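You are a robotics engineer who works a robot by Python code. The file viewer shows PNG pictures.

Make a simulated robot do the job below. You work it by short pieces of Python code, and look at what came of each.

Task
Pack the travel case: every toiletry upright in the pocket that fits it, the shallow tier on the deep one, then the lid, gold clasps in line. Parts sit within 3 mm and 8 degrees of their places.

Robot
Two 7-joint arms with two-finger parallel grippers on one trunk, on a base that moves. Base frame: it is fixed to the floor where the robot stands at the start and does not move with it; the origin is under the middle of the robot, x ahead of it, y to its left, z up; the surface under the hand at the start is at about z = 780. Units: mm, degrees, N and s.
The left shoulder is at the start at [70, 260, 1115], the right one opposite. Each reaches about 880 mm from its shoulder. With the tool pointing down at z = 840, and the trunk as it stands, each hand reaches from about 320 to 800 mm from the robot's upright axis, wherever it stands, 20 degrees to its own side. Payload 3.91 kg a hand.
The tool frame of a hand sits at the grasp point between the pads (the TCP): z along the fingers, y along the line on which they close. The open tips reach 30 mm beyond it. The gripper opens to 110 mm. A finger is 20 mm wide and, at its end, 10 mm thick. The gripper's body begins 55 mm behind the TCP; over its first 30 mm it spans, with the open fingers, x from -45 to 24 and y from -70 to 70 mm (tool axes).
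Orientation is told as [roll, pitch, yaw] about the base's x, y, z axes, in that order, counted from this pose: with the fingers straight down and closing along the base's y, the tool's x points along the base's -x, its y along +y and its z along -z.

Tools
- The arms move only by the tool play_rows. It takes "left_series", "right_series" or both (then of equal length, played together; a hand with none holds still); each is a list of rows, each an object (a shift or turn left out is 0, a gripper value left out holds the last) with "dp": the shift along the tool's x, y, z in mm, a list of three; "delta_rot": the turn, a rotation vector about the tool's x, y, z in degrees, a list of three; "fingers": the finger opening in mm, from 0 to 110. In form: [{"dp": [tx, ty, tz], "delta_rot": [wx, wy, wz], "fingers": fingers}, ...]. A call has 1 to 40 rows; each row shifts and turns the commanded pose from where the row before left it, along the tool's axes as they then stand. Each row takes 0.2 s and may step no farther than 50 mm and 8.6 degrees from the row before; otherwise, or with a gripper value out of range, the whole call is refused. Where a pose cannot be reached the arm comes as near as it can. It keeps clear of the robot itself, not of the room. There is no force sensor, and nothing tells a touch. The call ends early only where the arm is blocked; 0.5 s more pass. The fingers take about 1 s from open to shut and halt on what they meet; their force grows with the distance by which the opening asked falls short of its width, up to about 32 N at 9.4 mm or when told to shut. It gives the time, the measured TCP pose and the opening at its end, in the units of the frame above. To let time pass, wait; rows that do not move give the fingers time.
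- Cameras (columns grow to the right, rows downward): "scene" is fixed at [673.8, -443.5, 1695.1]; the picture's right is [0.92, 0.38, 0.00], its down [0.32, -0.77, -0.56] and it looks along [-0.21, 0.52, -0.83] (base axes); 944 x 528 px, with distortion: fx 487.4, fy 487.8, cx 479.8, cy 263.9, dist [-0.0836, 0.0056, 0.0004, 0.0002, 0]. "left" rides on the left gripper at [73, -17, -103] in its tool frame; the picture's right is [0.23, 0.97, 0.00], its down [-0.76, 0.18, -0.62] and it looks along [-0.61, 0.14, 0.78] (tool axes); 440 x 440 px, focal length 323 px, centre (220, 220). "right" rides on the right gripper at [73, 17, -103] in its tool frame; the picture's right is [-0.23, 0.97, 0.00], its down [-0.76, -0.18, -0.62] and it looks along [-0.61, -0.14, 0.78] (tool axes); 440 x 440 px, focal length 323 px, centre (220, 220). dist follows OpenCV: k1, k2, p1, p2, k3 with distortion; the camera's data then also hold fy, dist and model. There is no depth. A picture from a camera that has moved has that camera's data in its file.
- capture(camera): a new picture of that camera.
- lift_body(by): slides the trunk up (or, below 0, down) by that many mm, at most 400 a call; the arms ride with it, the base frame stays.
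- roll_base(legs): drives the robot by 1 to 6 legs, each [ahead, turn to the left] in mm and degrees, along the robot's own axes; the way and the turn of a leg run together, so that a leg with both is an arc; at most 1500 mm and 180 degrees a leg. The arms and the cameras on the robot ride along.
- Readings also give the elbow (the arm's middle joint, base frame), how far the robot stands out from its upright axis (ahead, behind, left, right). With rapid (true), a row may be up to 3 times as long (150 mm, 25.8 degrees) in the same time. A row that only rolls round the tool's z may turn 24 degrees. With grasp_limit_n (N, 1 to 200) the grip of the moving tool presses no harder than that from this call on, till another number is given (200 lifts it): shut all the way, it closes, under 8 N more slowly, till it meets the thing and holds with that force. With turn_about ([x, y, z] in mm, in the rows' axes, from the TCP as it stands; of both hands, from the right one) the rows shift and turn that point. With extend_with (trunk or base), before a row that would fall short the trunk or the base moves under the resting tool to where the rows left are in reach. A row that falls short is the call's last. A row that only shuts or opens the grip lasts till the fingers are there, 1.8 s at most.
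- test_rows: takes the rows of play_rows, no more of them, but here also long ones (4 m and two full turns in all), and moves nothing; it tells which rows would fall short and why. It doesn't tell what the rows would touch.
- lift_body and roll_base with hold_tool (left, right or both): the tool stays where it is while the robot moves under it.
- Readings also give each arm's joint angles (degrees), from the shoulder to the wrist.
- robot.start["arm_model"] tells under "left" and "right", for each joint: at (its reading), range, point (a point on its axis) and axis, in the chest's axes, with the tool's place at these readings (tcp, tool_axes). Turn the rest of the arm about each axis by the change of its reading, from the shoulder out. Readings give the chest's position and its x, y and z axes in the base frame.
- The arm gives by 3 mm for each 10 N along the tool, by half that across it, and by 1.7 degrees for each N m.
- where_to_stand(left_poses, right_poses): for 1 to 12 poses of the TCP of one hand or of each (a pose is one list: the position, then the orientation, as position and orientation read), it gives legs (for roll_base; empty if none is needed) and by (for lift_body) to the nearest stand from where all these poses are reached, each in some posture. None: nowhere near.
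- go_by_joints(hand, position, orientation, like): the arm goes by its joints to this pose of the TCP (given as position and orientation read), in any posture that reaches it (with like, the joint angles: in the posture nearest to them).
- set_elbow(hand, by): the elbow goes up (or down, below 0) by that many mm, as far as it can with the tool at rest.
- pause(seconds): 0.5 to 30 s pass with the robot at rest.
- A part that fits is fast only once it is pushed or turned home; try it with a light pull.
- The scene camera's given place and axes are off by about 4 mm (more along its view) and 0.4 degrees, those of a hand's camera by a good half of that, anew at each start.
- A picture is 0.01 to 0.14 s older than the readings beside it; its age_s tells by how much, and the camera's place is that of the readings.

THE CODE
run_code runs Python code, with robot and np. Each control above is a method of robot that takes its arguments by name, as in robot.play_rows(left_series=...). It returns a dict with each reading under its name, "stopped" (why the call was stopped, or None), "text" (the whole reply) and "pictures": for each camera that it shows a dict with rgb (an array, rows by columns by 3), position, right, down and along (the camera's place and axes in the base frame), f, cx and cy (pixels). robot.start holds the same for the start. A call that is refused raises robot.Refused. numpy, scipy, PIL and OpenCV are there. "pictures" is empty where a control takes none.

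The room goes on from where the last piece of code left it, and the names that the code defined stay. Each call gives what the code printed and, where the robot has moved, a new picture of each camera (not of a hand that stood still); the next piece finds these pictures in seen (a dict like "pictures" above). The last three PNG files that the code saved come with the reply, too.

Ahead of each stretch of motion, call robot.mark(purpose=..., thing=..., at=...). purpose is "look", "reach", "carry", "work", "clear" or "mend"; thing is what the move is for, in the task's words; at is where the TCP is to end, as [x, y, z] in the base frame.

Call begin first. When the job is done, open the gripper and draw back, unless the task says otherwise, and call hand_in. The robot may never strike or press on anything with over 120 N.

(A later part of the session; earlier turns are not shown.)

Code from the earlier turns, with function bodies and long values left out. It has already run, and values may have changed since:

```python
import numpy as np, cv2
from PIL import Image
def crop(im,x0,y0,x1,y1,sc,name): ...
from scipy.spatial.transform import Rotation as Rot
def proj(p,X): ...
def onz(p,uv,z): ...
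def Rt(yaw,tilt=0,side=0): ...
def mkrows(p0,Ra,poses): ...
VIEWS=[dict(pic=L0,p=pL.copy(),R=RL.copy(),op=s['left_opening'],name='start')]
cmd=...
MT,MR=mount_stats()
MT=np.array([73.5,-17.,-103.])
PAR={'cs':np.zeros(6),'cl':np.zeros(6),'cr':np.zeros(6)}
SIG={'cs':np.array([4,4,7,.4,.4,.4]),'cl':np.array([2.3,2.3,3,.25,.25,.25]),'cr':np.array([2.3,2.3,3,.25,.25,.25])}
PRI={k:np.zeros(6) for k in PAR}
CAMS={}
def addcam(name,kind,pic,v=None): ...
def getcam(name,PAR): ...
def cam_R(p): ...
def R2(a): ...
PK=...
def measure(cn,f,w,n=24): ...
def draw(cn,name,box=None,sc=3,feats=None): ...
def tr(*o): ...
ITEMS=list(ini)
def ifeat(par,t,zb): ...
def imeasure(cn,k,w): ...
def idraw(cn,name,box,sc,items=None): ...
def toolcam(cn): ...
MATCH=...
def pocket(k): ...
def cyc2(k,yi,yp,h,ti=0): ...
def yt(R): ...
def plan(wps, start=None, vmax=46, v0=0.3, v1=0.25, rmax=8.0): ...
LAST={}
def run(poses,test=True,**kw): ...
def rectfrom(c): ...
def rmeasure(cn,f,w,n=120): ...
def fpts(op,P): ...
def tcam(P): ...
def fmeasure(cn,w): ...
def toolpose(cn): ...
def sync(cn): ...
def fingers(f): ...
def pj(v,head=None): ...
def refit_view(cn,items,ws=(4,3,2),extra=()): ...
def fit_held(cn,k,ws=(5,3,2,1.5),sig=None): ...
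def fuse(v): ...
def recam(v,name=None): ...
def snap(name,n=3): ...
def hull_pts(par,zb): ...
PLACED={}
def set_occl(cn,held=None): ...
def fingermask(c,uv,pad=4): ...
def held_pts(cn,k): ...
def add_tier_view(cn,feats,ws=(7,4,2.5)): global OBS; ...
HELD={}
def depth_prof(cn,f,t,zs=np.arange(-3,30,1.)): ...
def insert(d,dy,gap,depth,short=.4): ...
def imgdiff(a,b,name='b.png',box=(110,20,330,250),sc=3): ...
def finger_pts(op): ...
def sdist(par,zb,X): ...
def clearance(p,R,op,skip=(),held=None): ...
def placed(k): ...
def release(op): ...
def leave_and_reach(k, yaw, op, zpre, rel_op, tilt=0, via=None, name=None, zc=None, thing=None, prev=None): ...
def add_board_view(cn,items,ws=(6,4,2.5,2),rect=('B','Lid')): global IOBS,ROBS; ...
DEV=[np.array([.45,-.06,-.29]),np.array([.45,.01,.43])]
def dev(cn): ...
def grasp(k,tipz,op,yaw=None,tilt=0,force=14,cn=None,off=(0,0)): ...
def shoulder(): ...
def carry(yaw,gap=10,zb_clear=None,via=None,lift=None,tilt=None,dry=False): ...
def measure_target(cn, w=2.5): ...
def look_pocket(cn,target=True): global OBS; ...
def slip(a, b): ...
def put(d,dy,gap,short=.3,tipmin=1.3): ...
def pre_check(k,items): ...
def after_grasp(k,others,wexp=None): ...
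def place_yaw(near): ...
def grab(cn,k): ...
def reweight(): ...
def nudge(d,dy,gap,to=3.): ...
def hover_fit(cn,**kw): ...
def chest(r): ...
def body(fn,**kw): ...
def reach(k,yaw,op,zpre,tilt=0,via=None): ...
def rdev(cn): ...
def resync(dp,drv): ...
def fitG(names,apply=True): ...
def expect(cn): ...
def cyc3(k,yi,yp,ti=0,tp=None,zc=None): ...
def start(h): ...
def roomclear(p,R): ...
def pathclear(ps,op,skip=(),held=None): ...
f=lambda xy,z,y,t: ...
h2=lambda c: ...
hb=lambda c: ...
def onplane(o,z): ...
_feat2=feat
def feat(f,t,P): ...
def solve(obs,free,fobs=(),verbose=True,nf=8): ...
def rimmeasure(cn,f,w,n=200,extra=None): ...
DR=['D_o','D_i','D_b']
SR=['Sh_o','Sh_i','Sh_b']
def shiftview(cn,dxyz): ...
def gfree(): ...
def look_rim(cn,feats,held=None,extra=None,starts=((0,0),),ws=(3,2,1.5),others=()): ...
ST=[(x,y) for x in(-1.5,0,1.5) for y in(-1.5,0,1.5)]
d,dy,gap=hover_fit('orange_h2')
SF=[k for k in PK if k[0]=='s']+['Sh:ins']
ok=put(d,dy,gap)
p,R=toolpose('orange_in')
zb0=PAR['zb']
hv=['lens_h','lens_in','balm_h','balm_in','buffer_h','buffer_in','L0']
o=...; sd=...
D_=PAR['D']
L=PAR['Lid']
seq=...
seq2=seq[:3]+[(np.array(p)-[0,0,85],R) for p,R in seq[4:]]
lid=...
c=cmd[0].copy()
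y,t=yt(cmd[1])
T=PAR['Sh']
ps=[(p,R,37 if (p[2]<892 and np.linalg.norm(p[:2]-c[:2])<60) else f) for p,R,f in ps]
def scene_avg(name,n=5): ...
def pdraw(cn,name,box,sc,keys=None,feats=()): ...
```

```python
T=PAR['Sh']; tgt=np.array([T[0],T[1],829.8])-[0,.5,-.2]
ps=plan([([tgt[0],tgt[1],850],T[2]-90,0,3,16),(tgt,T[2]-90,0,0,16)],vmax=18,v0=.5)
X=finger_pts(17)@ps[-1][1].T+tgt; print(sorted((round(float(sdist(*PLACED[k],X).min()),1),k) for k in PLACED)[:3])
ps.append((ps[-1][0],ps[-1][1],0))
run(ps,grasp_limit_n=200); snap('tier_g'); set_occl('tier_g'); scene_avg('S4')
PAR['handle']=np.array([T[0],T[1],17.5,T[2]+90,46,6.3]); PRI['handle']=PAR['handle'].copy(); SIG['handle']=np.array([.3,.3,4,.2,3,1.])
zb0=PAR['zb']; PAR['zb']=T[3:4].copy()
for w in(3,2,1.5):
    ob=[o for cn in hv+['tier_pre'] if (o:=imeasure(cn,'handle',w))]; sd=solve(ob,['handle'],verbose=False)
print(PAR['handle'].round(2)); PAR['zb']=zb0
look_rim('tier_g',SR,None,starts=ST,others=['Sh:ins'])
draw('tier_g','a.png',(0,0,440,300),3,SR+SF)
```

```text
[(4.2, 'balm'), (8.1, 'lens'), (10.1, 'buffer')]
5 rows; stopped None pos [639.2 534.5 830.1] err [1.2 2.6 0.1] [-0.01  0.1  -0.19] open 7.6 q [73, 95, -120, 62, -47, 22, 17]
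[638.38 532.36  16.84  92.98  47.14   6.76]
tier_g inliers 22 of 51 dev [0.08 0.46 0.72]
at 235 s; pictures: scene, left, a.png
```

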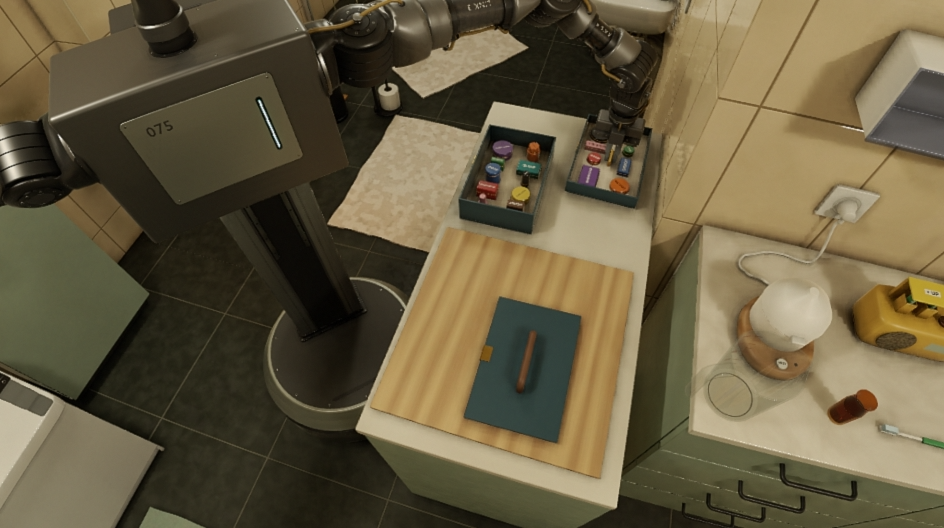

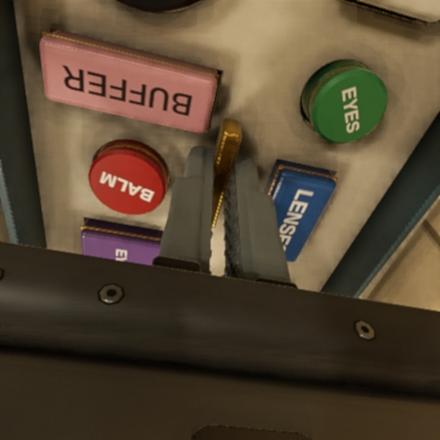

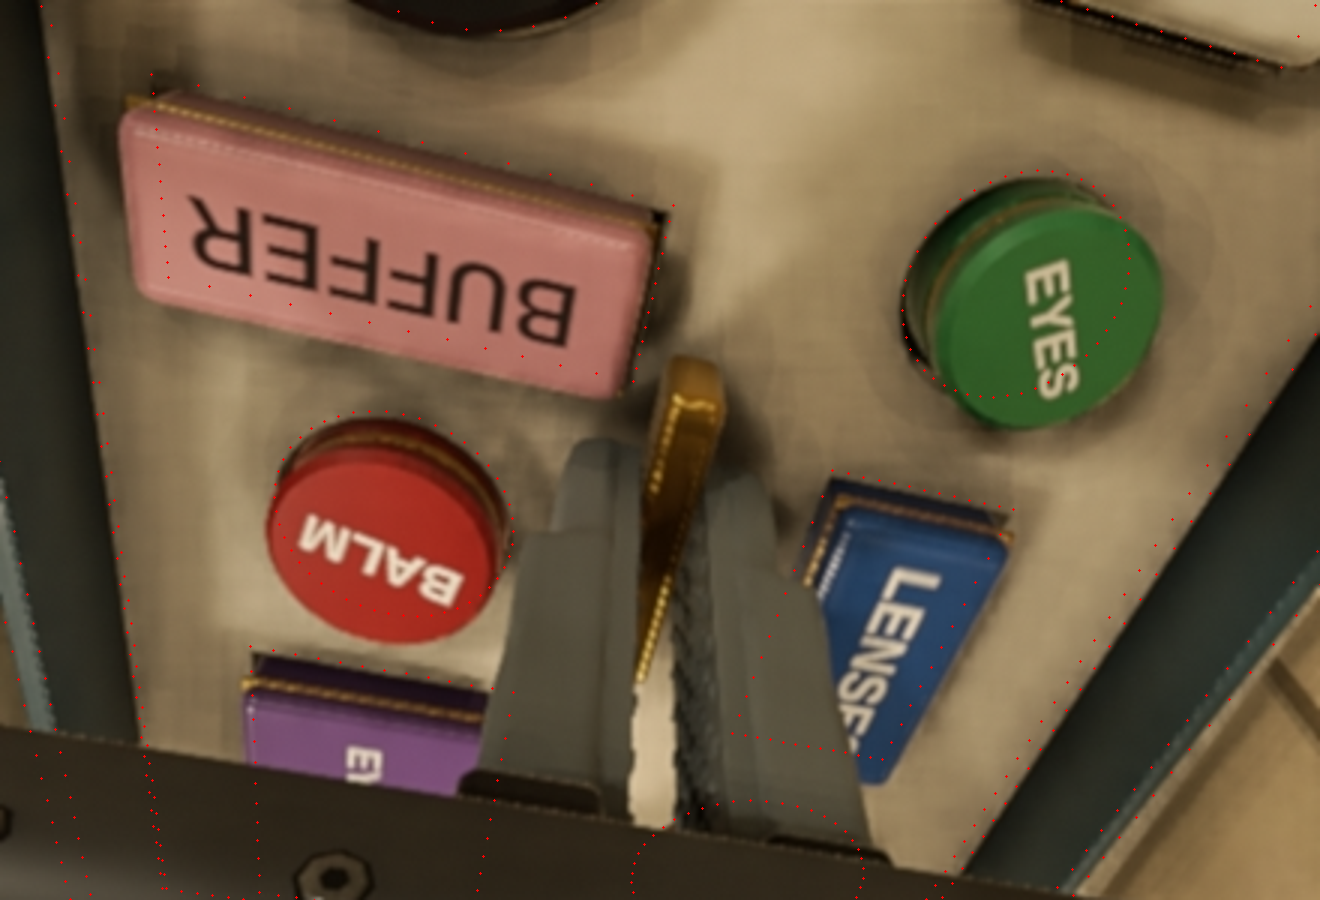

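```python
def near_rims(cn,w):
    c=CAMS[cn]; occ=c.pop('occ',None); out=[]
    for f in('s3','s6','s7','s4','s5'):
        o=measure(cn,f,w,64)
        if o is None: continue
        g=(o['t']>.25)&(o['t']<.5) if len(PAR[f])==4 else (o['t']>.17)&(o['t']<.36)
        if g.sum()>2: out.append(dict(cam=cn,f=f,t=o['t'][g],m=o['m'][g],n=o['n'][g]))
    if occ is not None: c['occ']=occ
    return out
def tier_resect(cn):
    for w in(3.5,2.5,2):
        ob=near_rims(cn,w)+[o for f in('Sh_o','Sh_i') if (o:=rimmeasure(cn,f,min(w,2.5)))]+[o for o in[measure(cn,'Sh:ins',w,32)] if o]
        sd=solve(ob,['v'+cn],verbose=False,nf=5)
    cam=getcam(cn,PAR); r=np.concatenate([((proj(cam,feat(o['f'],o['t'],PAR)[0])-o['m'])*o['n']).sum(1) for o in ob]); print(cn,len(r),'med %.2f'%np.median(abs(r)),'dev',dev(cn).round(2),rdev(cn)[0],sd['v'+cn].round(2))
for cn in('tier_pre','tier_g'): SIG['v'+cn]=np.array([1.5,1.5,1.2,.2,.2,.3]); tier_resect(cn)
p,R=toolpose('tier_g'); T=PAR['Sh']; print('tier centre (insert top) in tool',(R.T@(np.r_[T[:2],T[3]]-p)).round(2),'tool yaw',np.round(yt(R),2),'tier yaw',T[2].round(2))
draw('tier_g','a.png',(0,0,440,300),3,SR+SF)
```

```text
tier_pre 131 med 0.44 dev [ 0.01  0.31 -0.5 ] [ 0.05  0.04 -0.21] [0.54 0.43 0.16 0.14 0.13 0.09]
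tier_g 112 med 0.47 dev [0.06 1.04 0.57] [ 0.04  0.07 -0.11] [0.41 0.35 0.11 0.13 0.11 0.07]
tier centre (insert top) in tool [-0.56 -0.04 33.32] tool yaw [-8.713e+01 -4.000e-02] tier yaw 2.99
at 235 s; pictures: a.png
```

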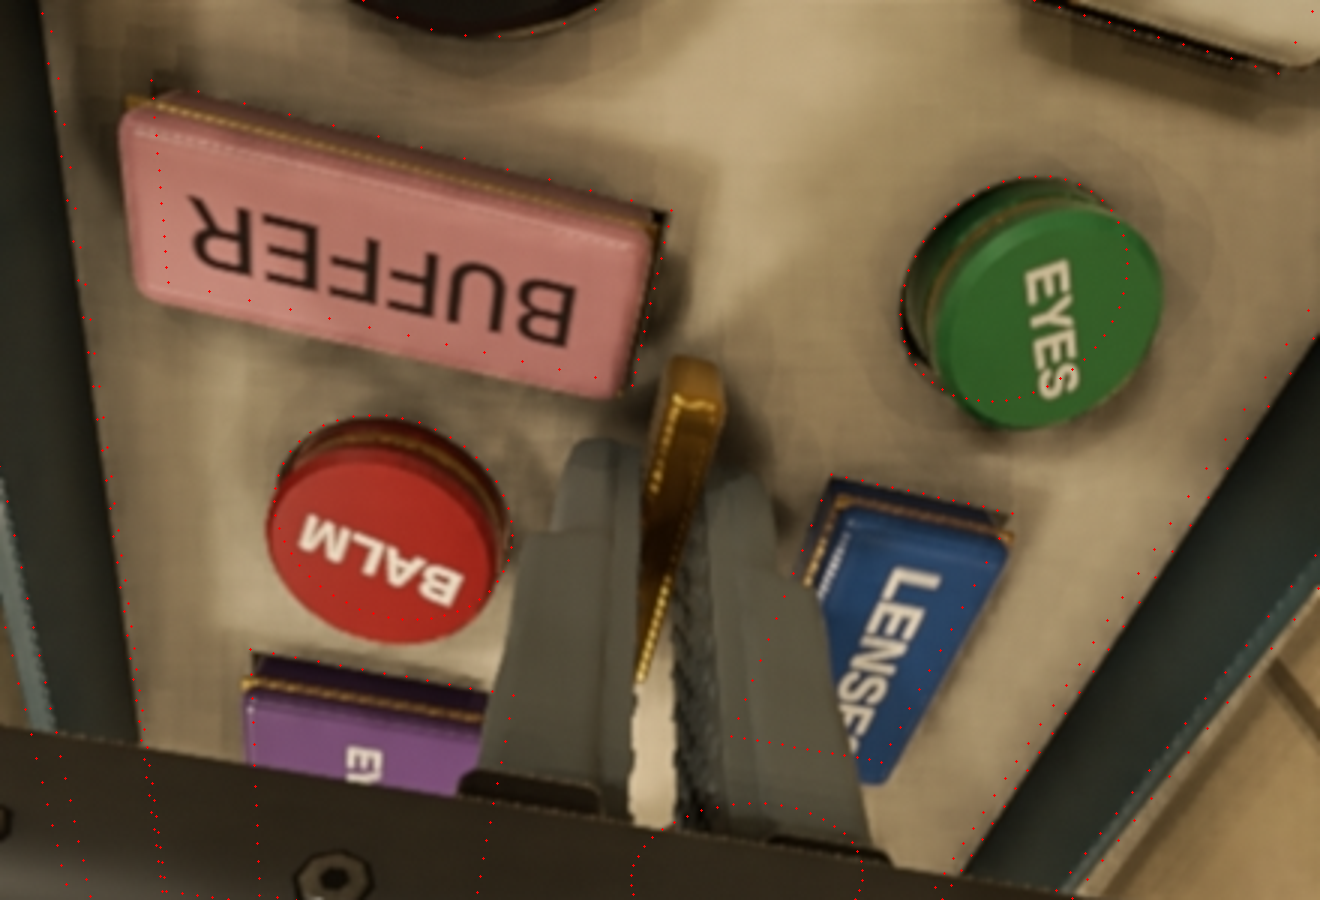

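```python
TB=R.T@(np.r_[T[:2],T[3]]-p); SH0=PAR['Sh'].copy()
D_=PAR['D']
robot.mark(purpose='carry',thing='shallow tier',at=[D_[0],D_[1],896.3])
body(robot.lift_body,by=85); snap('tier_up'); print(LAST['left_opening'],LAST['left_joint angles'])
def flow(a,b,pts,r=9):
    out=[]
    A,B=[cv2.GaussianBlur(CAMS[c]['img'].mean(2),(0,0),.7).astype(np.float32) for c in(a,b)]
    for x,y in pts:
        m=cv2.matchTemplate(B[y-r-8:y+r+9,x-r-8:x+r+9],A[y-r:y+r+1,x-r:x+r+1],cv2.TM_CCOEFF_NORMED); j,i=np.unravel_index(m.argmax(),m.shape)
        sp=lambda v,k:(.5*(v[k-1]-v[k+1])/(v[k-1]-2*v[k]+v[k+1]) if 0<k<len(v)-1 else 0)
        out.append((round(float(i-8+sp(m[j],i)),2),round(float(j-8+sp(m[:,i],j)),2),round(float(m.max()),2)))
    return out
TP=[(80,76),(178,102),(350,110),(125,185),(302,205)]
print(flow('tier_g','tier_up',TP))
```

```text
stopped None chest [ 2.4000e+00 -4.0000e-01  1.3274e+03] head -38.58 tcp [641.2, 533.6, 913.7] err [ 0.6  3.1 -0.6] [ 0.11  0.24 -0.18]
7.6 [73.4, 94.6, -120.7, 61.8, -46.9, 21.5, 16.8]
[(0.02, -0.03, 1.0), (0.04, 0.0, 1.0), (0.0, 0.02, 1.0), (0.01, -0.03, 1.0), (0.02, 0.04, 1.0)]
at 237 s; pictures: scene, right, left
```

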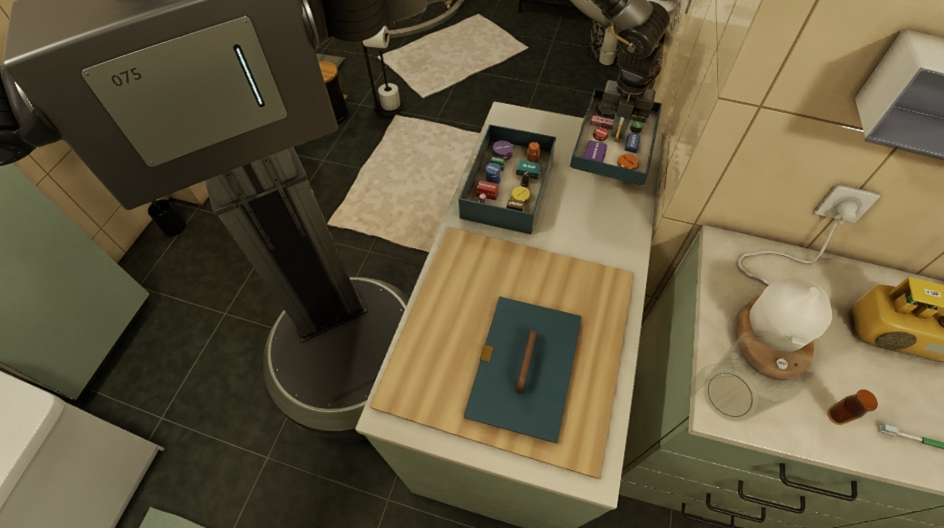

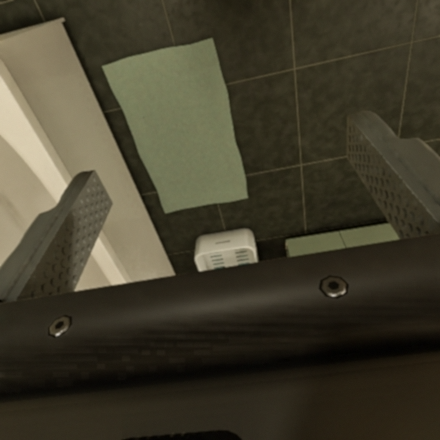

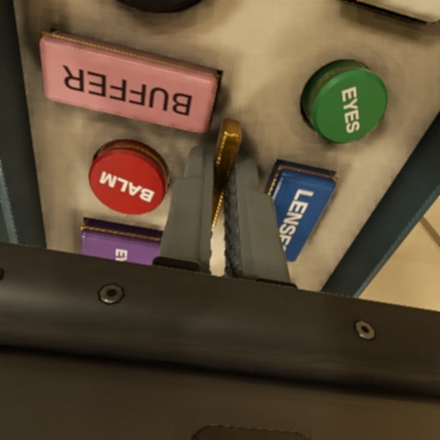

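```python
vg=[v for v in VIEWS if v['name']=='tier_g'][0]; cmd[0]=vg['cmd'][0]+[0,0,85]; cmd[1]=vg['cmd'][1].copy()
yawT=D_[2]-90+.1; R=Rt(yawT); zseat=SH0[3]+(D_[4]-PAR['zbot'][1]); print('insert top when seated',zseat)
tgt=np.r_[D_[:2],zseat+12.5]-R@TB-[.2,1.,0]; print(tgt)
ps=plan([([tgt[0],tgt[1],914.5],yawT,0,4),(tgt,yawT,0,0)],vmax=30,v0=.2,v1=.08)
print([np.round(p[0]).tolist() for p in ps[-6:]])
run(ps); snap('tier_h'); scene_avg('S5'); print(flow('tier_g','tier_h',TP))
crop(CAMS['S5']['pic']['rgb'],445,85,575,245,7,'a.png')
```

```text
insert top when seated 862.9965460776676
[422.36598648 360.89607651 908.82005852]
[[489.0, 414.0, 915.0], [467.0, 396.0, 915.0], [445.0, 379.0, 915.0], [429.0, 366.0, 915.0], [422.0, 361.0, 911.0], [422.0, 361.0, 909.0]]
13 rows; stopped None pos [423.5 362.7 909.4] err [1.1 1.8 0.6] [-0.3  -0.03 -0.41] open 7.6 q [77, 113, -127, 127, -45, -22, 47]
[(0.12, -0.15, 0.99), (0.11, -0.08, 1.0), (-0.02, 0.0, 1.0), (0.05, -0.12, 1.0), (-0.06, -0.05, 0.99)]
at 240 s; pictures: scene, left, a.png
```

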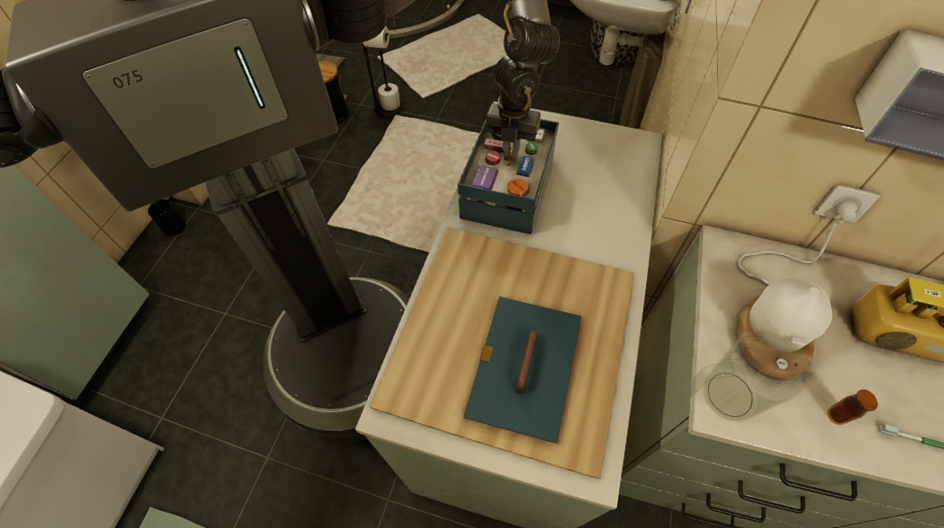

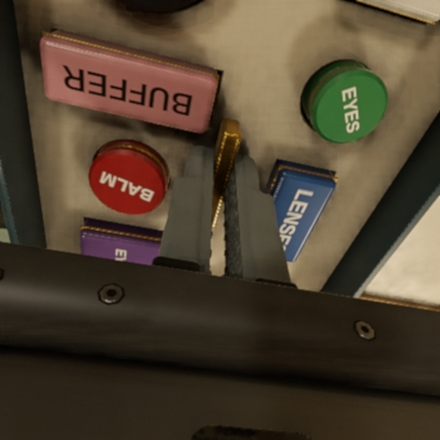

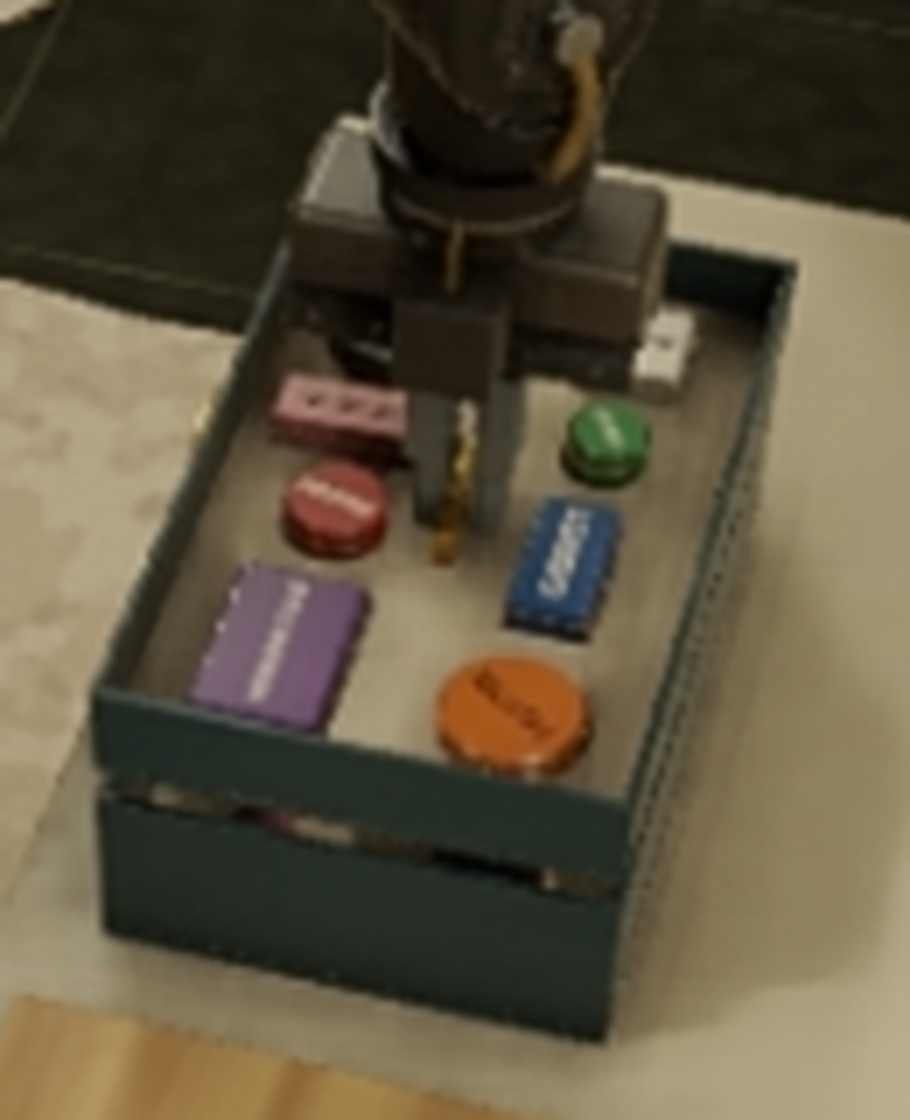

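```python
def scene_fit(cn,Tn,feats,extra=None,freez=False,ws=(1.8,1.3,1.0)):
    T0=PAR[Tn].copy(); PRI[Tn]=T0.copy(); SIG[Tn]=np.array([5,5,2,.01,.01])
    for w in ws:
        ob=[o for f in feats if (o:=rimmeasure(cn,f,w,240,extra=extra))]
        for o in ob: o['sg']=.5
        sd=solve(ob,[Tn],verbose=False)
    out=PAR[Tn].copy(); del SIG[Tn]; return out,sd[Tn],ob
def silh(cn,Tn):
    cam=getcam(cn,PAR)
    def f(X,uv):
        l=(X[:,:2]-PAR[Tn][:2])@R2(PAR[Tn][2]); return l[:,1]<60
    return f
D0=PAR['D'].copy(); Sh0=SH0.copy()
o,sd,_=scene_fit('S4','D',['D_o','D_b']); print('deep by scene',(o-D0).round(2),sd.round(2)); bD=o-D0; PAR['D']=D0.copy()
o,sd,_=scene_fit('S4','Sh',['Sh_o','Sh_b'],silh('S4','Sh')); print('shallow by scene',(o-Sh0).round(2),sd.round(2)); PAR['Sh']=Sh0.copy()
def sh_from_tool(cn):
    p,R=toolpose(cn); c=p+R@TB; return np.r_[c[:2],yt(R)[0]+90+.12,c[2],c[2]+Sh0[4]-Sh0[3]]
SIG['vtier_h']=np.array([.9,.9,.9,.1,.1,.1]); PAR['vtier_h']=np.zeros(6)
pred=sh_from_tool('tier_h'); print('by readings',(pred[:3]-D0[:3]).round(2),'gap %.1f'%(pred[3]-zseat))
for dz in(-1,0,1):
    PAR['Sh']=pred+[0,0,0,dz,dz]; o,sd,ob=scene_fit('S5','Sh',['Sh_o','Sh_b'],silh('S5','Sh')); print('dz',dz,'scene',(o[:3]-D0[:3]).round(2),sd[:3].round(2))
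PAR['Sh']=pred.copy(); scene_fit('S5','Sh',['Sh_o','Sh_b'],silh('S5','Sh')); draw('S5','a.png',(450,110,570,240),8,['Sh_o','Sh_b','D_b']); PAR['Sh']=Sh0.copy()
cam=getcam('tier_h',PAR); o=np.array(Image.fromarray(cam['rgb'][270:320,340:440]).resize((1000,500),Image.BICUBIC))
for u in (proj(cam,feat('B',np.linspace(.25,.5,200),PAR)[0])-[340,270]+.5)*10-.5:
    if abs(u).max()<3000: cv2.circle(o,(int(u[0]),int(u[1])),2,(255,0,0),-1)
Image.fromarray(o).save('b.png'); print(rdev('tier_h'),VIEWS[-1]['pic']['position']-cmd[1]@MT-cmd[0])
```

```text
deep by scene [ 0.72 -0.6  -0.03  0.   -0.  ] [0.14 0.13 0.08 0.01 0.01]
shallow by scene [ 1.2  -0.35 -0.05 -0.    0.  ] [0.18 0.21 0.13 0.01 0.01]
by readings [-0.14 -0.45 -0.04] gap 12.5
dz -1 scene [ 0.08  1.51 -0.17] [0.18 0.18 0.13]
dz 0 scene [ 0.33  0.68 -0.15] [0.18 0.18 0.13]
dz 1 scene [ 0.58 -0.15 -0.13] [0.17 0.18 0.13]
(array([-0.24, -0.01, -0.26]), array([-0.3 , -0.03, -0.41]), array([-0.42, -0.01, -0.37])) [-0.24131154  2.03022253 -0.62005852]
at 240 s; pictures: a.png, b.png
```

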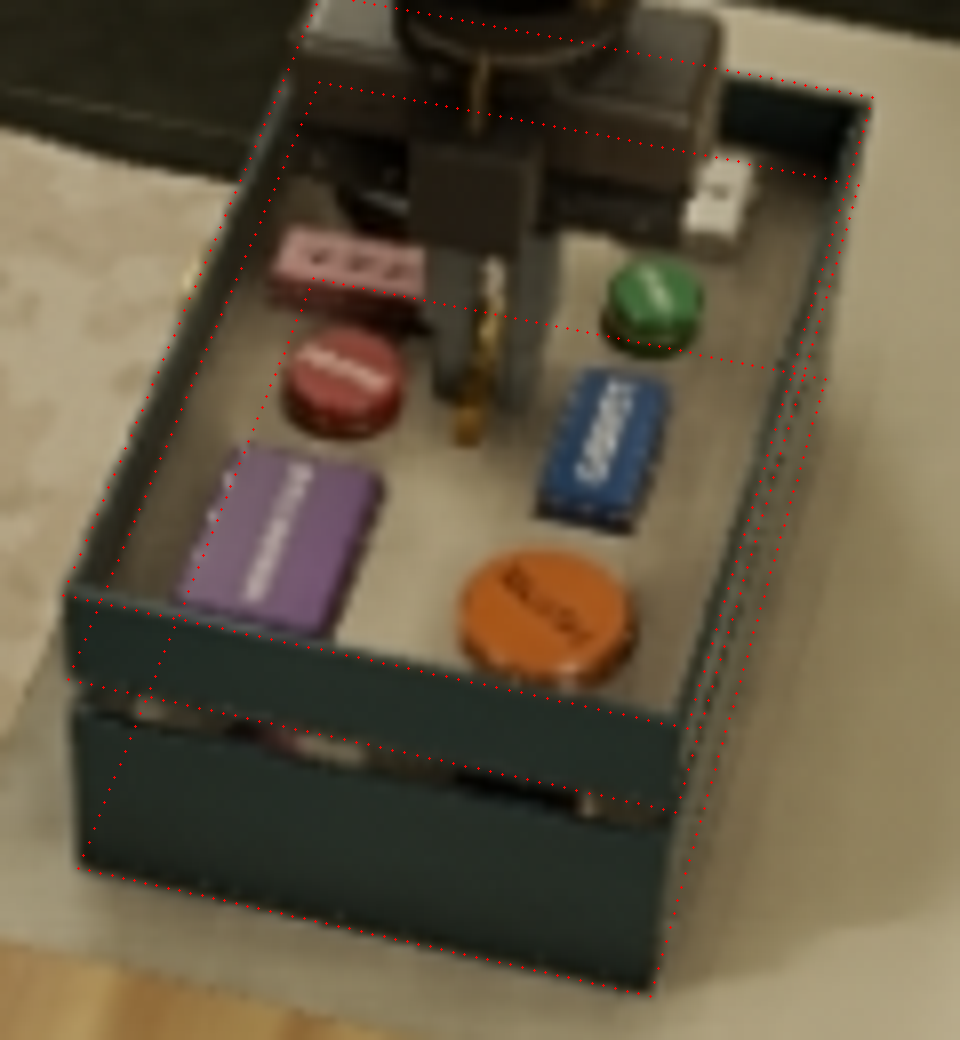

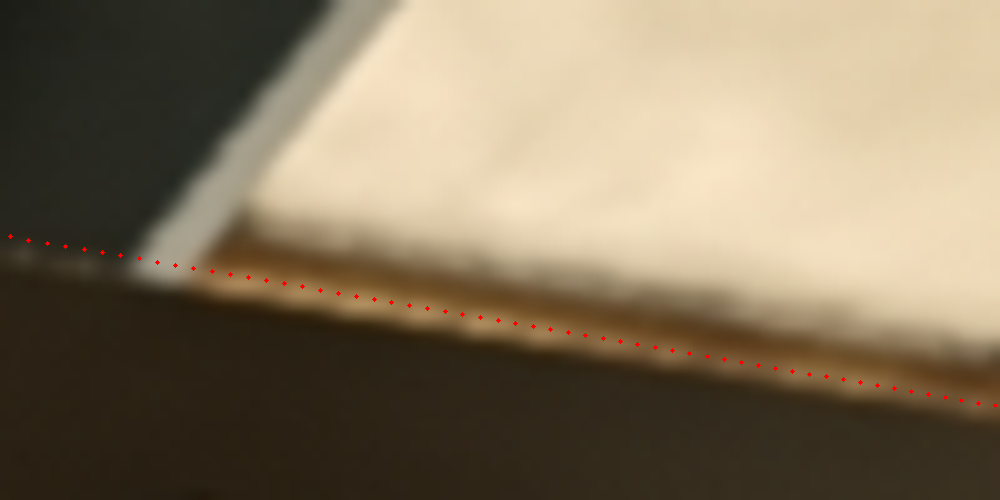

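```python
def tier_state(cn,sn):
    snap(cn); scene_avg(sn); SIG['v'+cn]=np.array([.9,.9,.9,.1,.1,.1]); v=VIEWS[-1]
    p=.45*v['p']+.55*(v['pic']['position']-v['R']@MT); R=Rot.from_matrix([v['R'],cam_R(v['pic']).T@MR]).mean().as_matrix(); c=p+R@TB
    z=.5*c[2]+.5*(cmd[0]+cmd[1]@TB)[2]; pred=np.r_[c[:2],yt(R)[0]+90+.12,z,z+Sh0[4]-Sh0[3]]
    PAR['Sh']=pred.copy(); o,sd,ob=scene_fit(sn,'Sh',['Sh_o','Sh_b'],silh(sn,'Sh')); draw(sn,'a.png',(450,110,570,240),6,['Sh_o','Sh_b','D_b']); PAR['Sh']=Sh0.copy()
    print('readings',(pred[:3]-D0[:3]).round(2),'scene',(o[:3]-D0[:3]-bD[:3]).round(2),'gap read %.1f cmd %.1f'%(c[2]-zseat,(cmd[0]+cmd[1]@TB)[2]-zseat),'tilt',np.degrees(Rot.from_matrix(R@Rt(yt(R)[0]).T).as_rotvec()).round(2),'slip',flow('tier_g',cn,TP))
M=Rot.from_rotvec(np.radians([.25,0,.2])).as_matrix(); p=cmd[0]+[.15,-.6,0]
run([(p-[0,0,z],M@cmd[1],None) for z in(2,3.8,4.7)]); tier_state('tier_h2','S6')
```

```text
3 rows; stopped None pos [423.7 362.7 903.1] err [ 1.2  2.4 -1. ] [-0.27  0.2  -0.21] open 7.6 q [77, 112, -128, 126, -44, -22, 47]
readings [ 0.15 -0.04  0.3 ] scene [0.12 0.88 0.42] gap read 6.8 cmd 7.8 tilt [ 0.08  0.23 -0.  ] slip [(0.14, -0.17, 0.99), (0.12, -0.08, 1.0), (-0.01, 0.01, 1.0), (0.05, -0.13, 1.0), (-0.06, -0.05, 0.99)]
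at 241 s; pictures: scene, left, a.png
```

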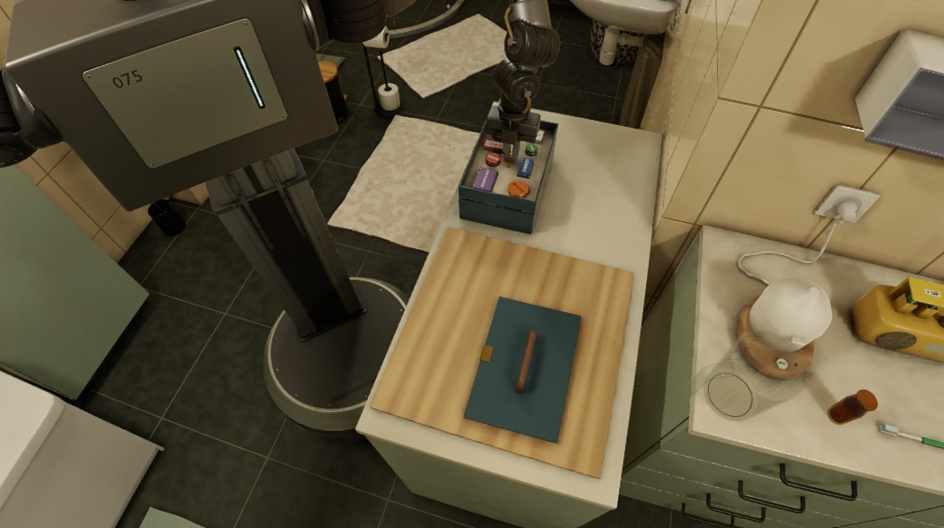

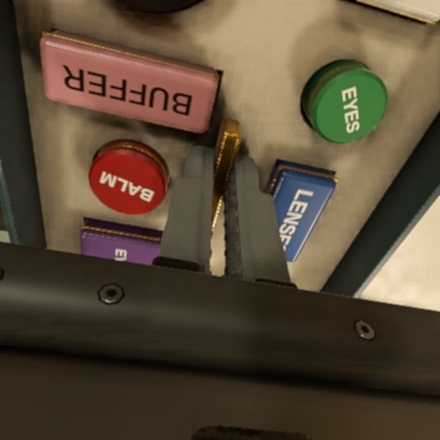

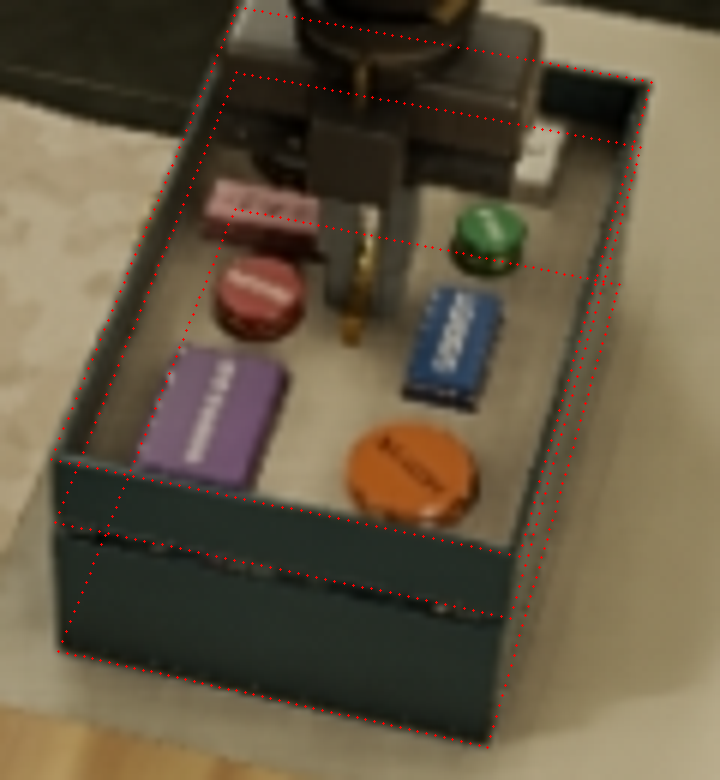

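```python
M=Rot.from_rotvec(np.radians([-.05,-.12,-.27])).as_matrix(); p=cmd[0]+[-.1,-.35,0]
run([(p-[0,0,z],M@cmd[1],None) for z in(.3,2,4,6,7.5,8.2)]); tier_state('tier_in','S7')
crop(CAMS['S7']['pic']['rgb'],450,165,560,240,10,'b.png')
```

```text
6 rows; stopped None pos [424.2 362.3 896.7] err [1.8 2.4 0.8] [-0.2   0.12 -0.04] open 7.6 q [78, 111, -130, 126, -42, -23, 47]
readings [1.29 0.78 0.09] scene [ 0.13  4.37 -0.16] gap read 0.7 cmd -0.4 tilt [ 0.09 -0.08  0.  ] slip [(0.11, -0.18, 0.99), (0.17, -0.09, 1.0), (-0.04, 0.01, 1.0), (-0.01, -0.1, 1.0), (-0.12, -0.11, 0.99)]
at 242 s; pictures: scene, left, a.png, b.png
```

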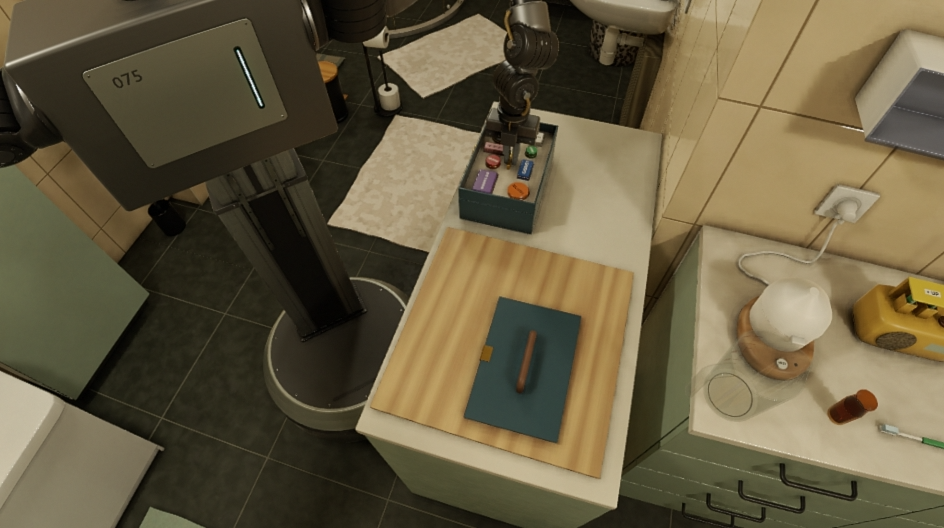

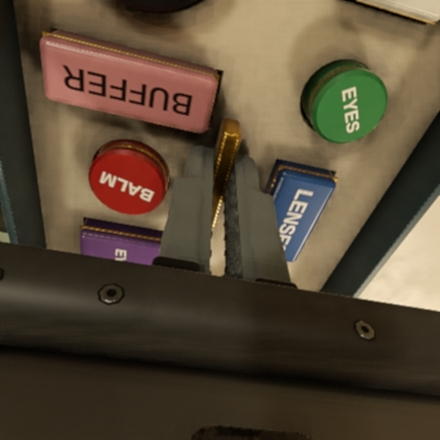

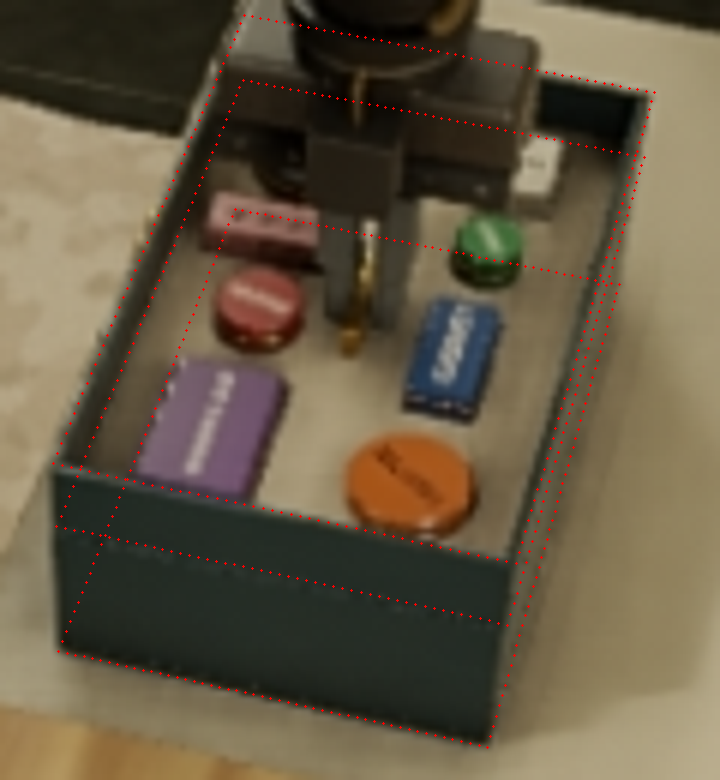

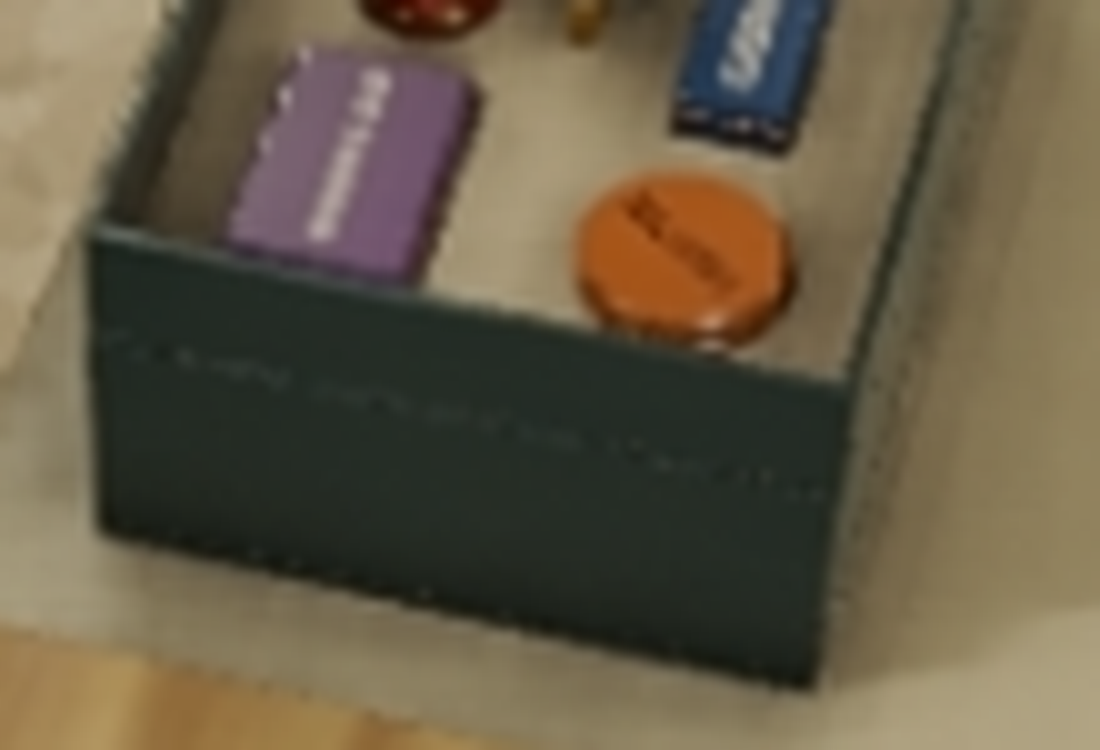

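```python
import inspect
print(cmd[0], yt(cmd[1]))
print(PAR['Lid'], PAR['D'], PAR['Sh'], PAR['B'])
```

```text
[422.41598648 359.94607651 895.92005852] (np.float64(-83.96150948116752), np.float64(-0.1859195339066225))
[618.17940908 -75.74497164   6.26758388 175.88495126 264.83705556
 799.10619249] [422.58322931 361.33201158   6.00845716 803.1803162  852.80744361] [638.02587203 532.417861     2.98751639 797.24861483 821.90689491] [571.27658806 -20.60234886   4.88775698 440.00559125 449.64621842]
at 242 s; pictures: none, as the robot has not moved
```

```python
scene_avg('sc_pre_rel',6)
im=CAMS['sc_pre_rel']['pic']['rgb']
Image.fromarray(im).save('a.png')
c=robot.capture(camera='left')['pictures']['left']['rgb']
Image.fromarray(c).resize((880,880),Image.LANCZOS).save('b.png')
```

```text
at 242 s; pictures: a.png, b.png
```

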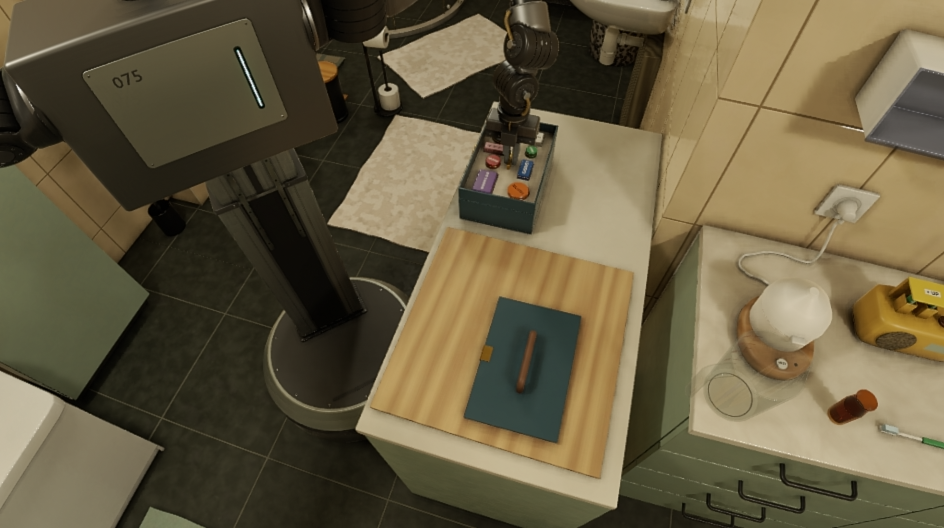

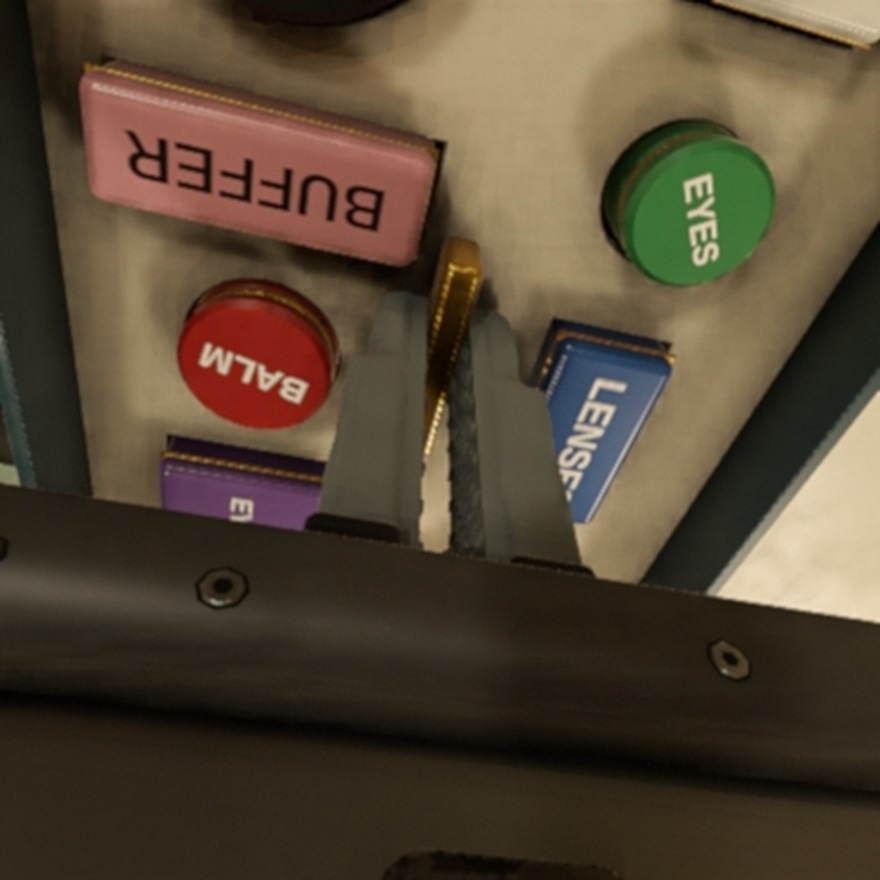

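```python
crop(im,445,100,575,245,7,'a.png')
draw('sc_pre_rel','b.png',(450,285,600,450),6,['Lid'])
crop(im,450,285,600,450,6,'c.png')
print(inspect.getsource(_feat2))
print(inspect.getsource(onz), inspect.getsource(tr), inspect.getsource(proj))
print([ (k,CAMS[k]['kind']) for k in CAMS][:20], len(CAMS))
```

```text
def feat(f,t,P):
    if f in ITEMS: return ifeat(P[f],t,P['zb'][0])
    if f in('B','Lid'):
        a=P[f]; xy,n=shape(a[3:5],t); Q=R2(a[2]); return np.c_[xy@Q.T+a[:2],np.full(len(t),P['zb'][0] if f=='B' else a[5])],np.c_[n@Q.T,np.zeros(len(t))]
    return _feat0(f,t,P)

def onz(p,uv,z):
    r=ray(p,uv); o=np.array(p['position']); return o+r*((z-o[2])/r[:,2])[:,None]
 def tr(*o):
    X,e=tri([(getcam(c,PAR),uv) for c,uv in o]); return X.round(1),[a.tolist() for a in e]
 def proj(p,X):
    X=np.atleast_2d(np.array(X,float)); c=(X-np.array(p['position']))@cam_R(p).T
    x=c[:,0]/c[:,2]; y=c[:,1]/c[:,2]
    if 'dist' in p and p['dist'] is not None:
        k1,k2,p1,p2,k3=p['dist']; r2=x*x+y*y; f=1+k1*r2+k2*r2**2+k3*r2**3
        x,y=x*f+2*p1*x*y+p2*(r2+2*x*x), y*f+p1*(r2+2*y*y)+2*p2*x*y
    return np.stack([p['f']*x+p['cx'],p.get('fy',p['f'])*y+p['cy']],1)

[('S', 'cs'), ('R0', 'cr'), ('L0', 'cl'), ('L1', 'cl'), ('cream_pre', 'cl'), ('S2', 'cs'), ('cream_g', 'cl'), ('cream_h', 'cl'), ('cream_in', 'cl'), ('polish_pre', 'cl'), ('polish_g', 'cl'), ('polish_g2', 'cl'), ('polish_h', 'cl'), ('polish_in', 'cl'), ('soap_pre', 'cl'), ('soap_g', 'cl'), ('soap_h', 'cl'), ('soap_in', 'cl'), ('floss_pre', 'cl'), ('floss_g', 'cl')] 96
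at 242 s; pictures: a.png, b.png, c.png
```

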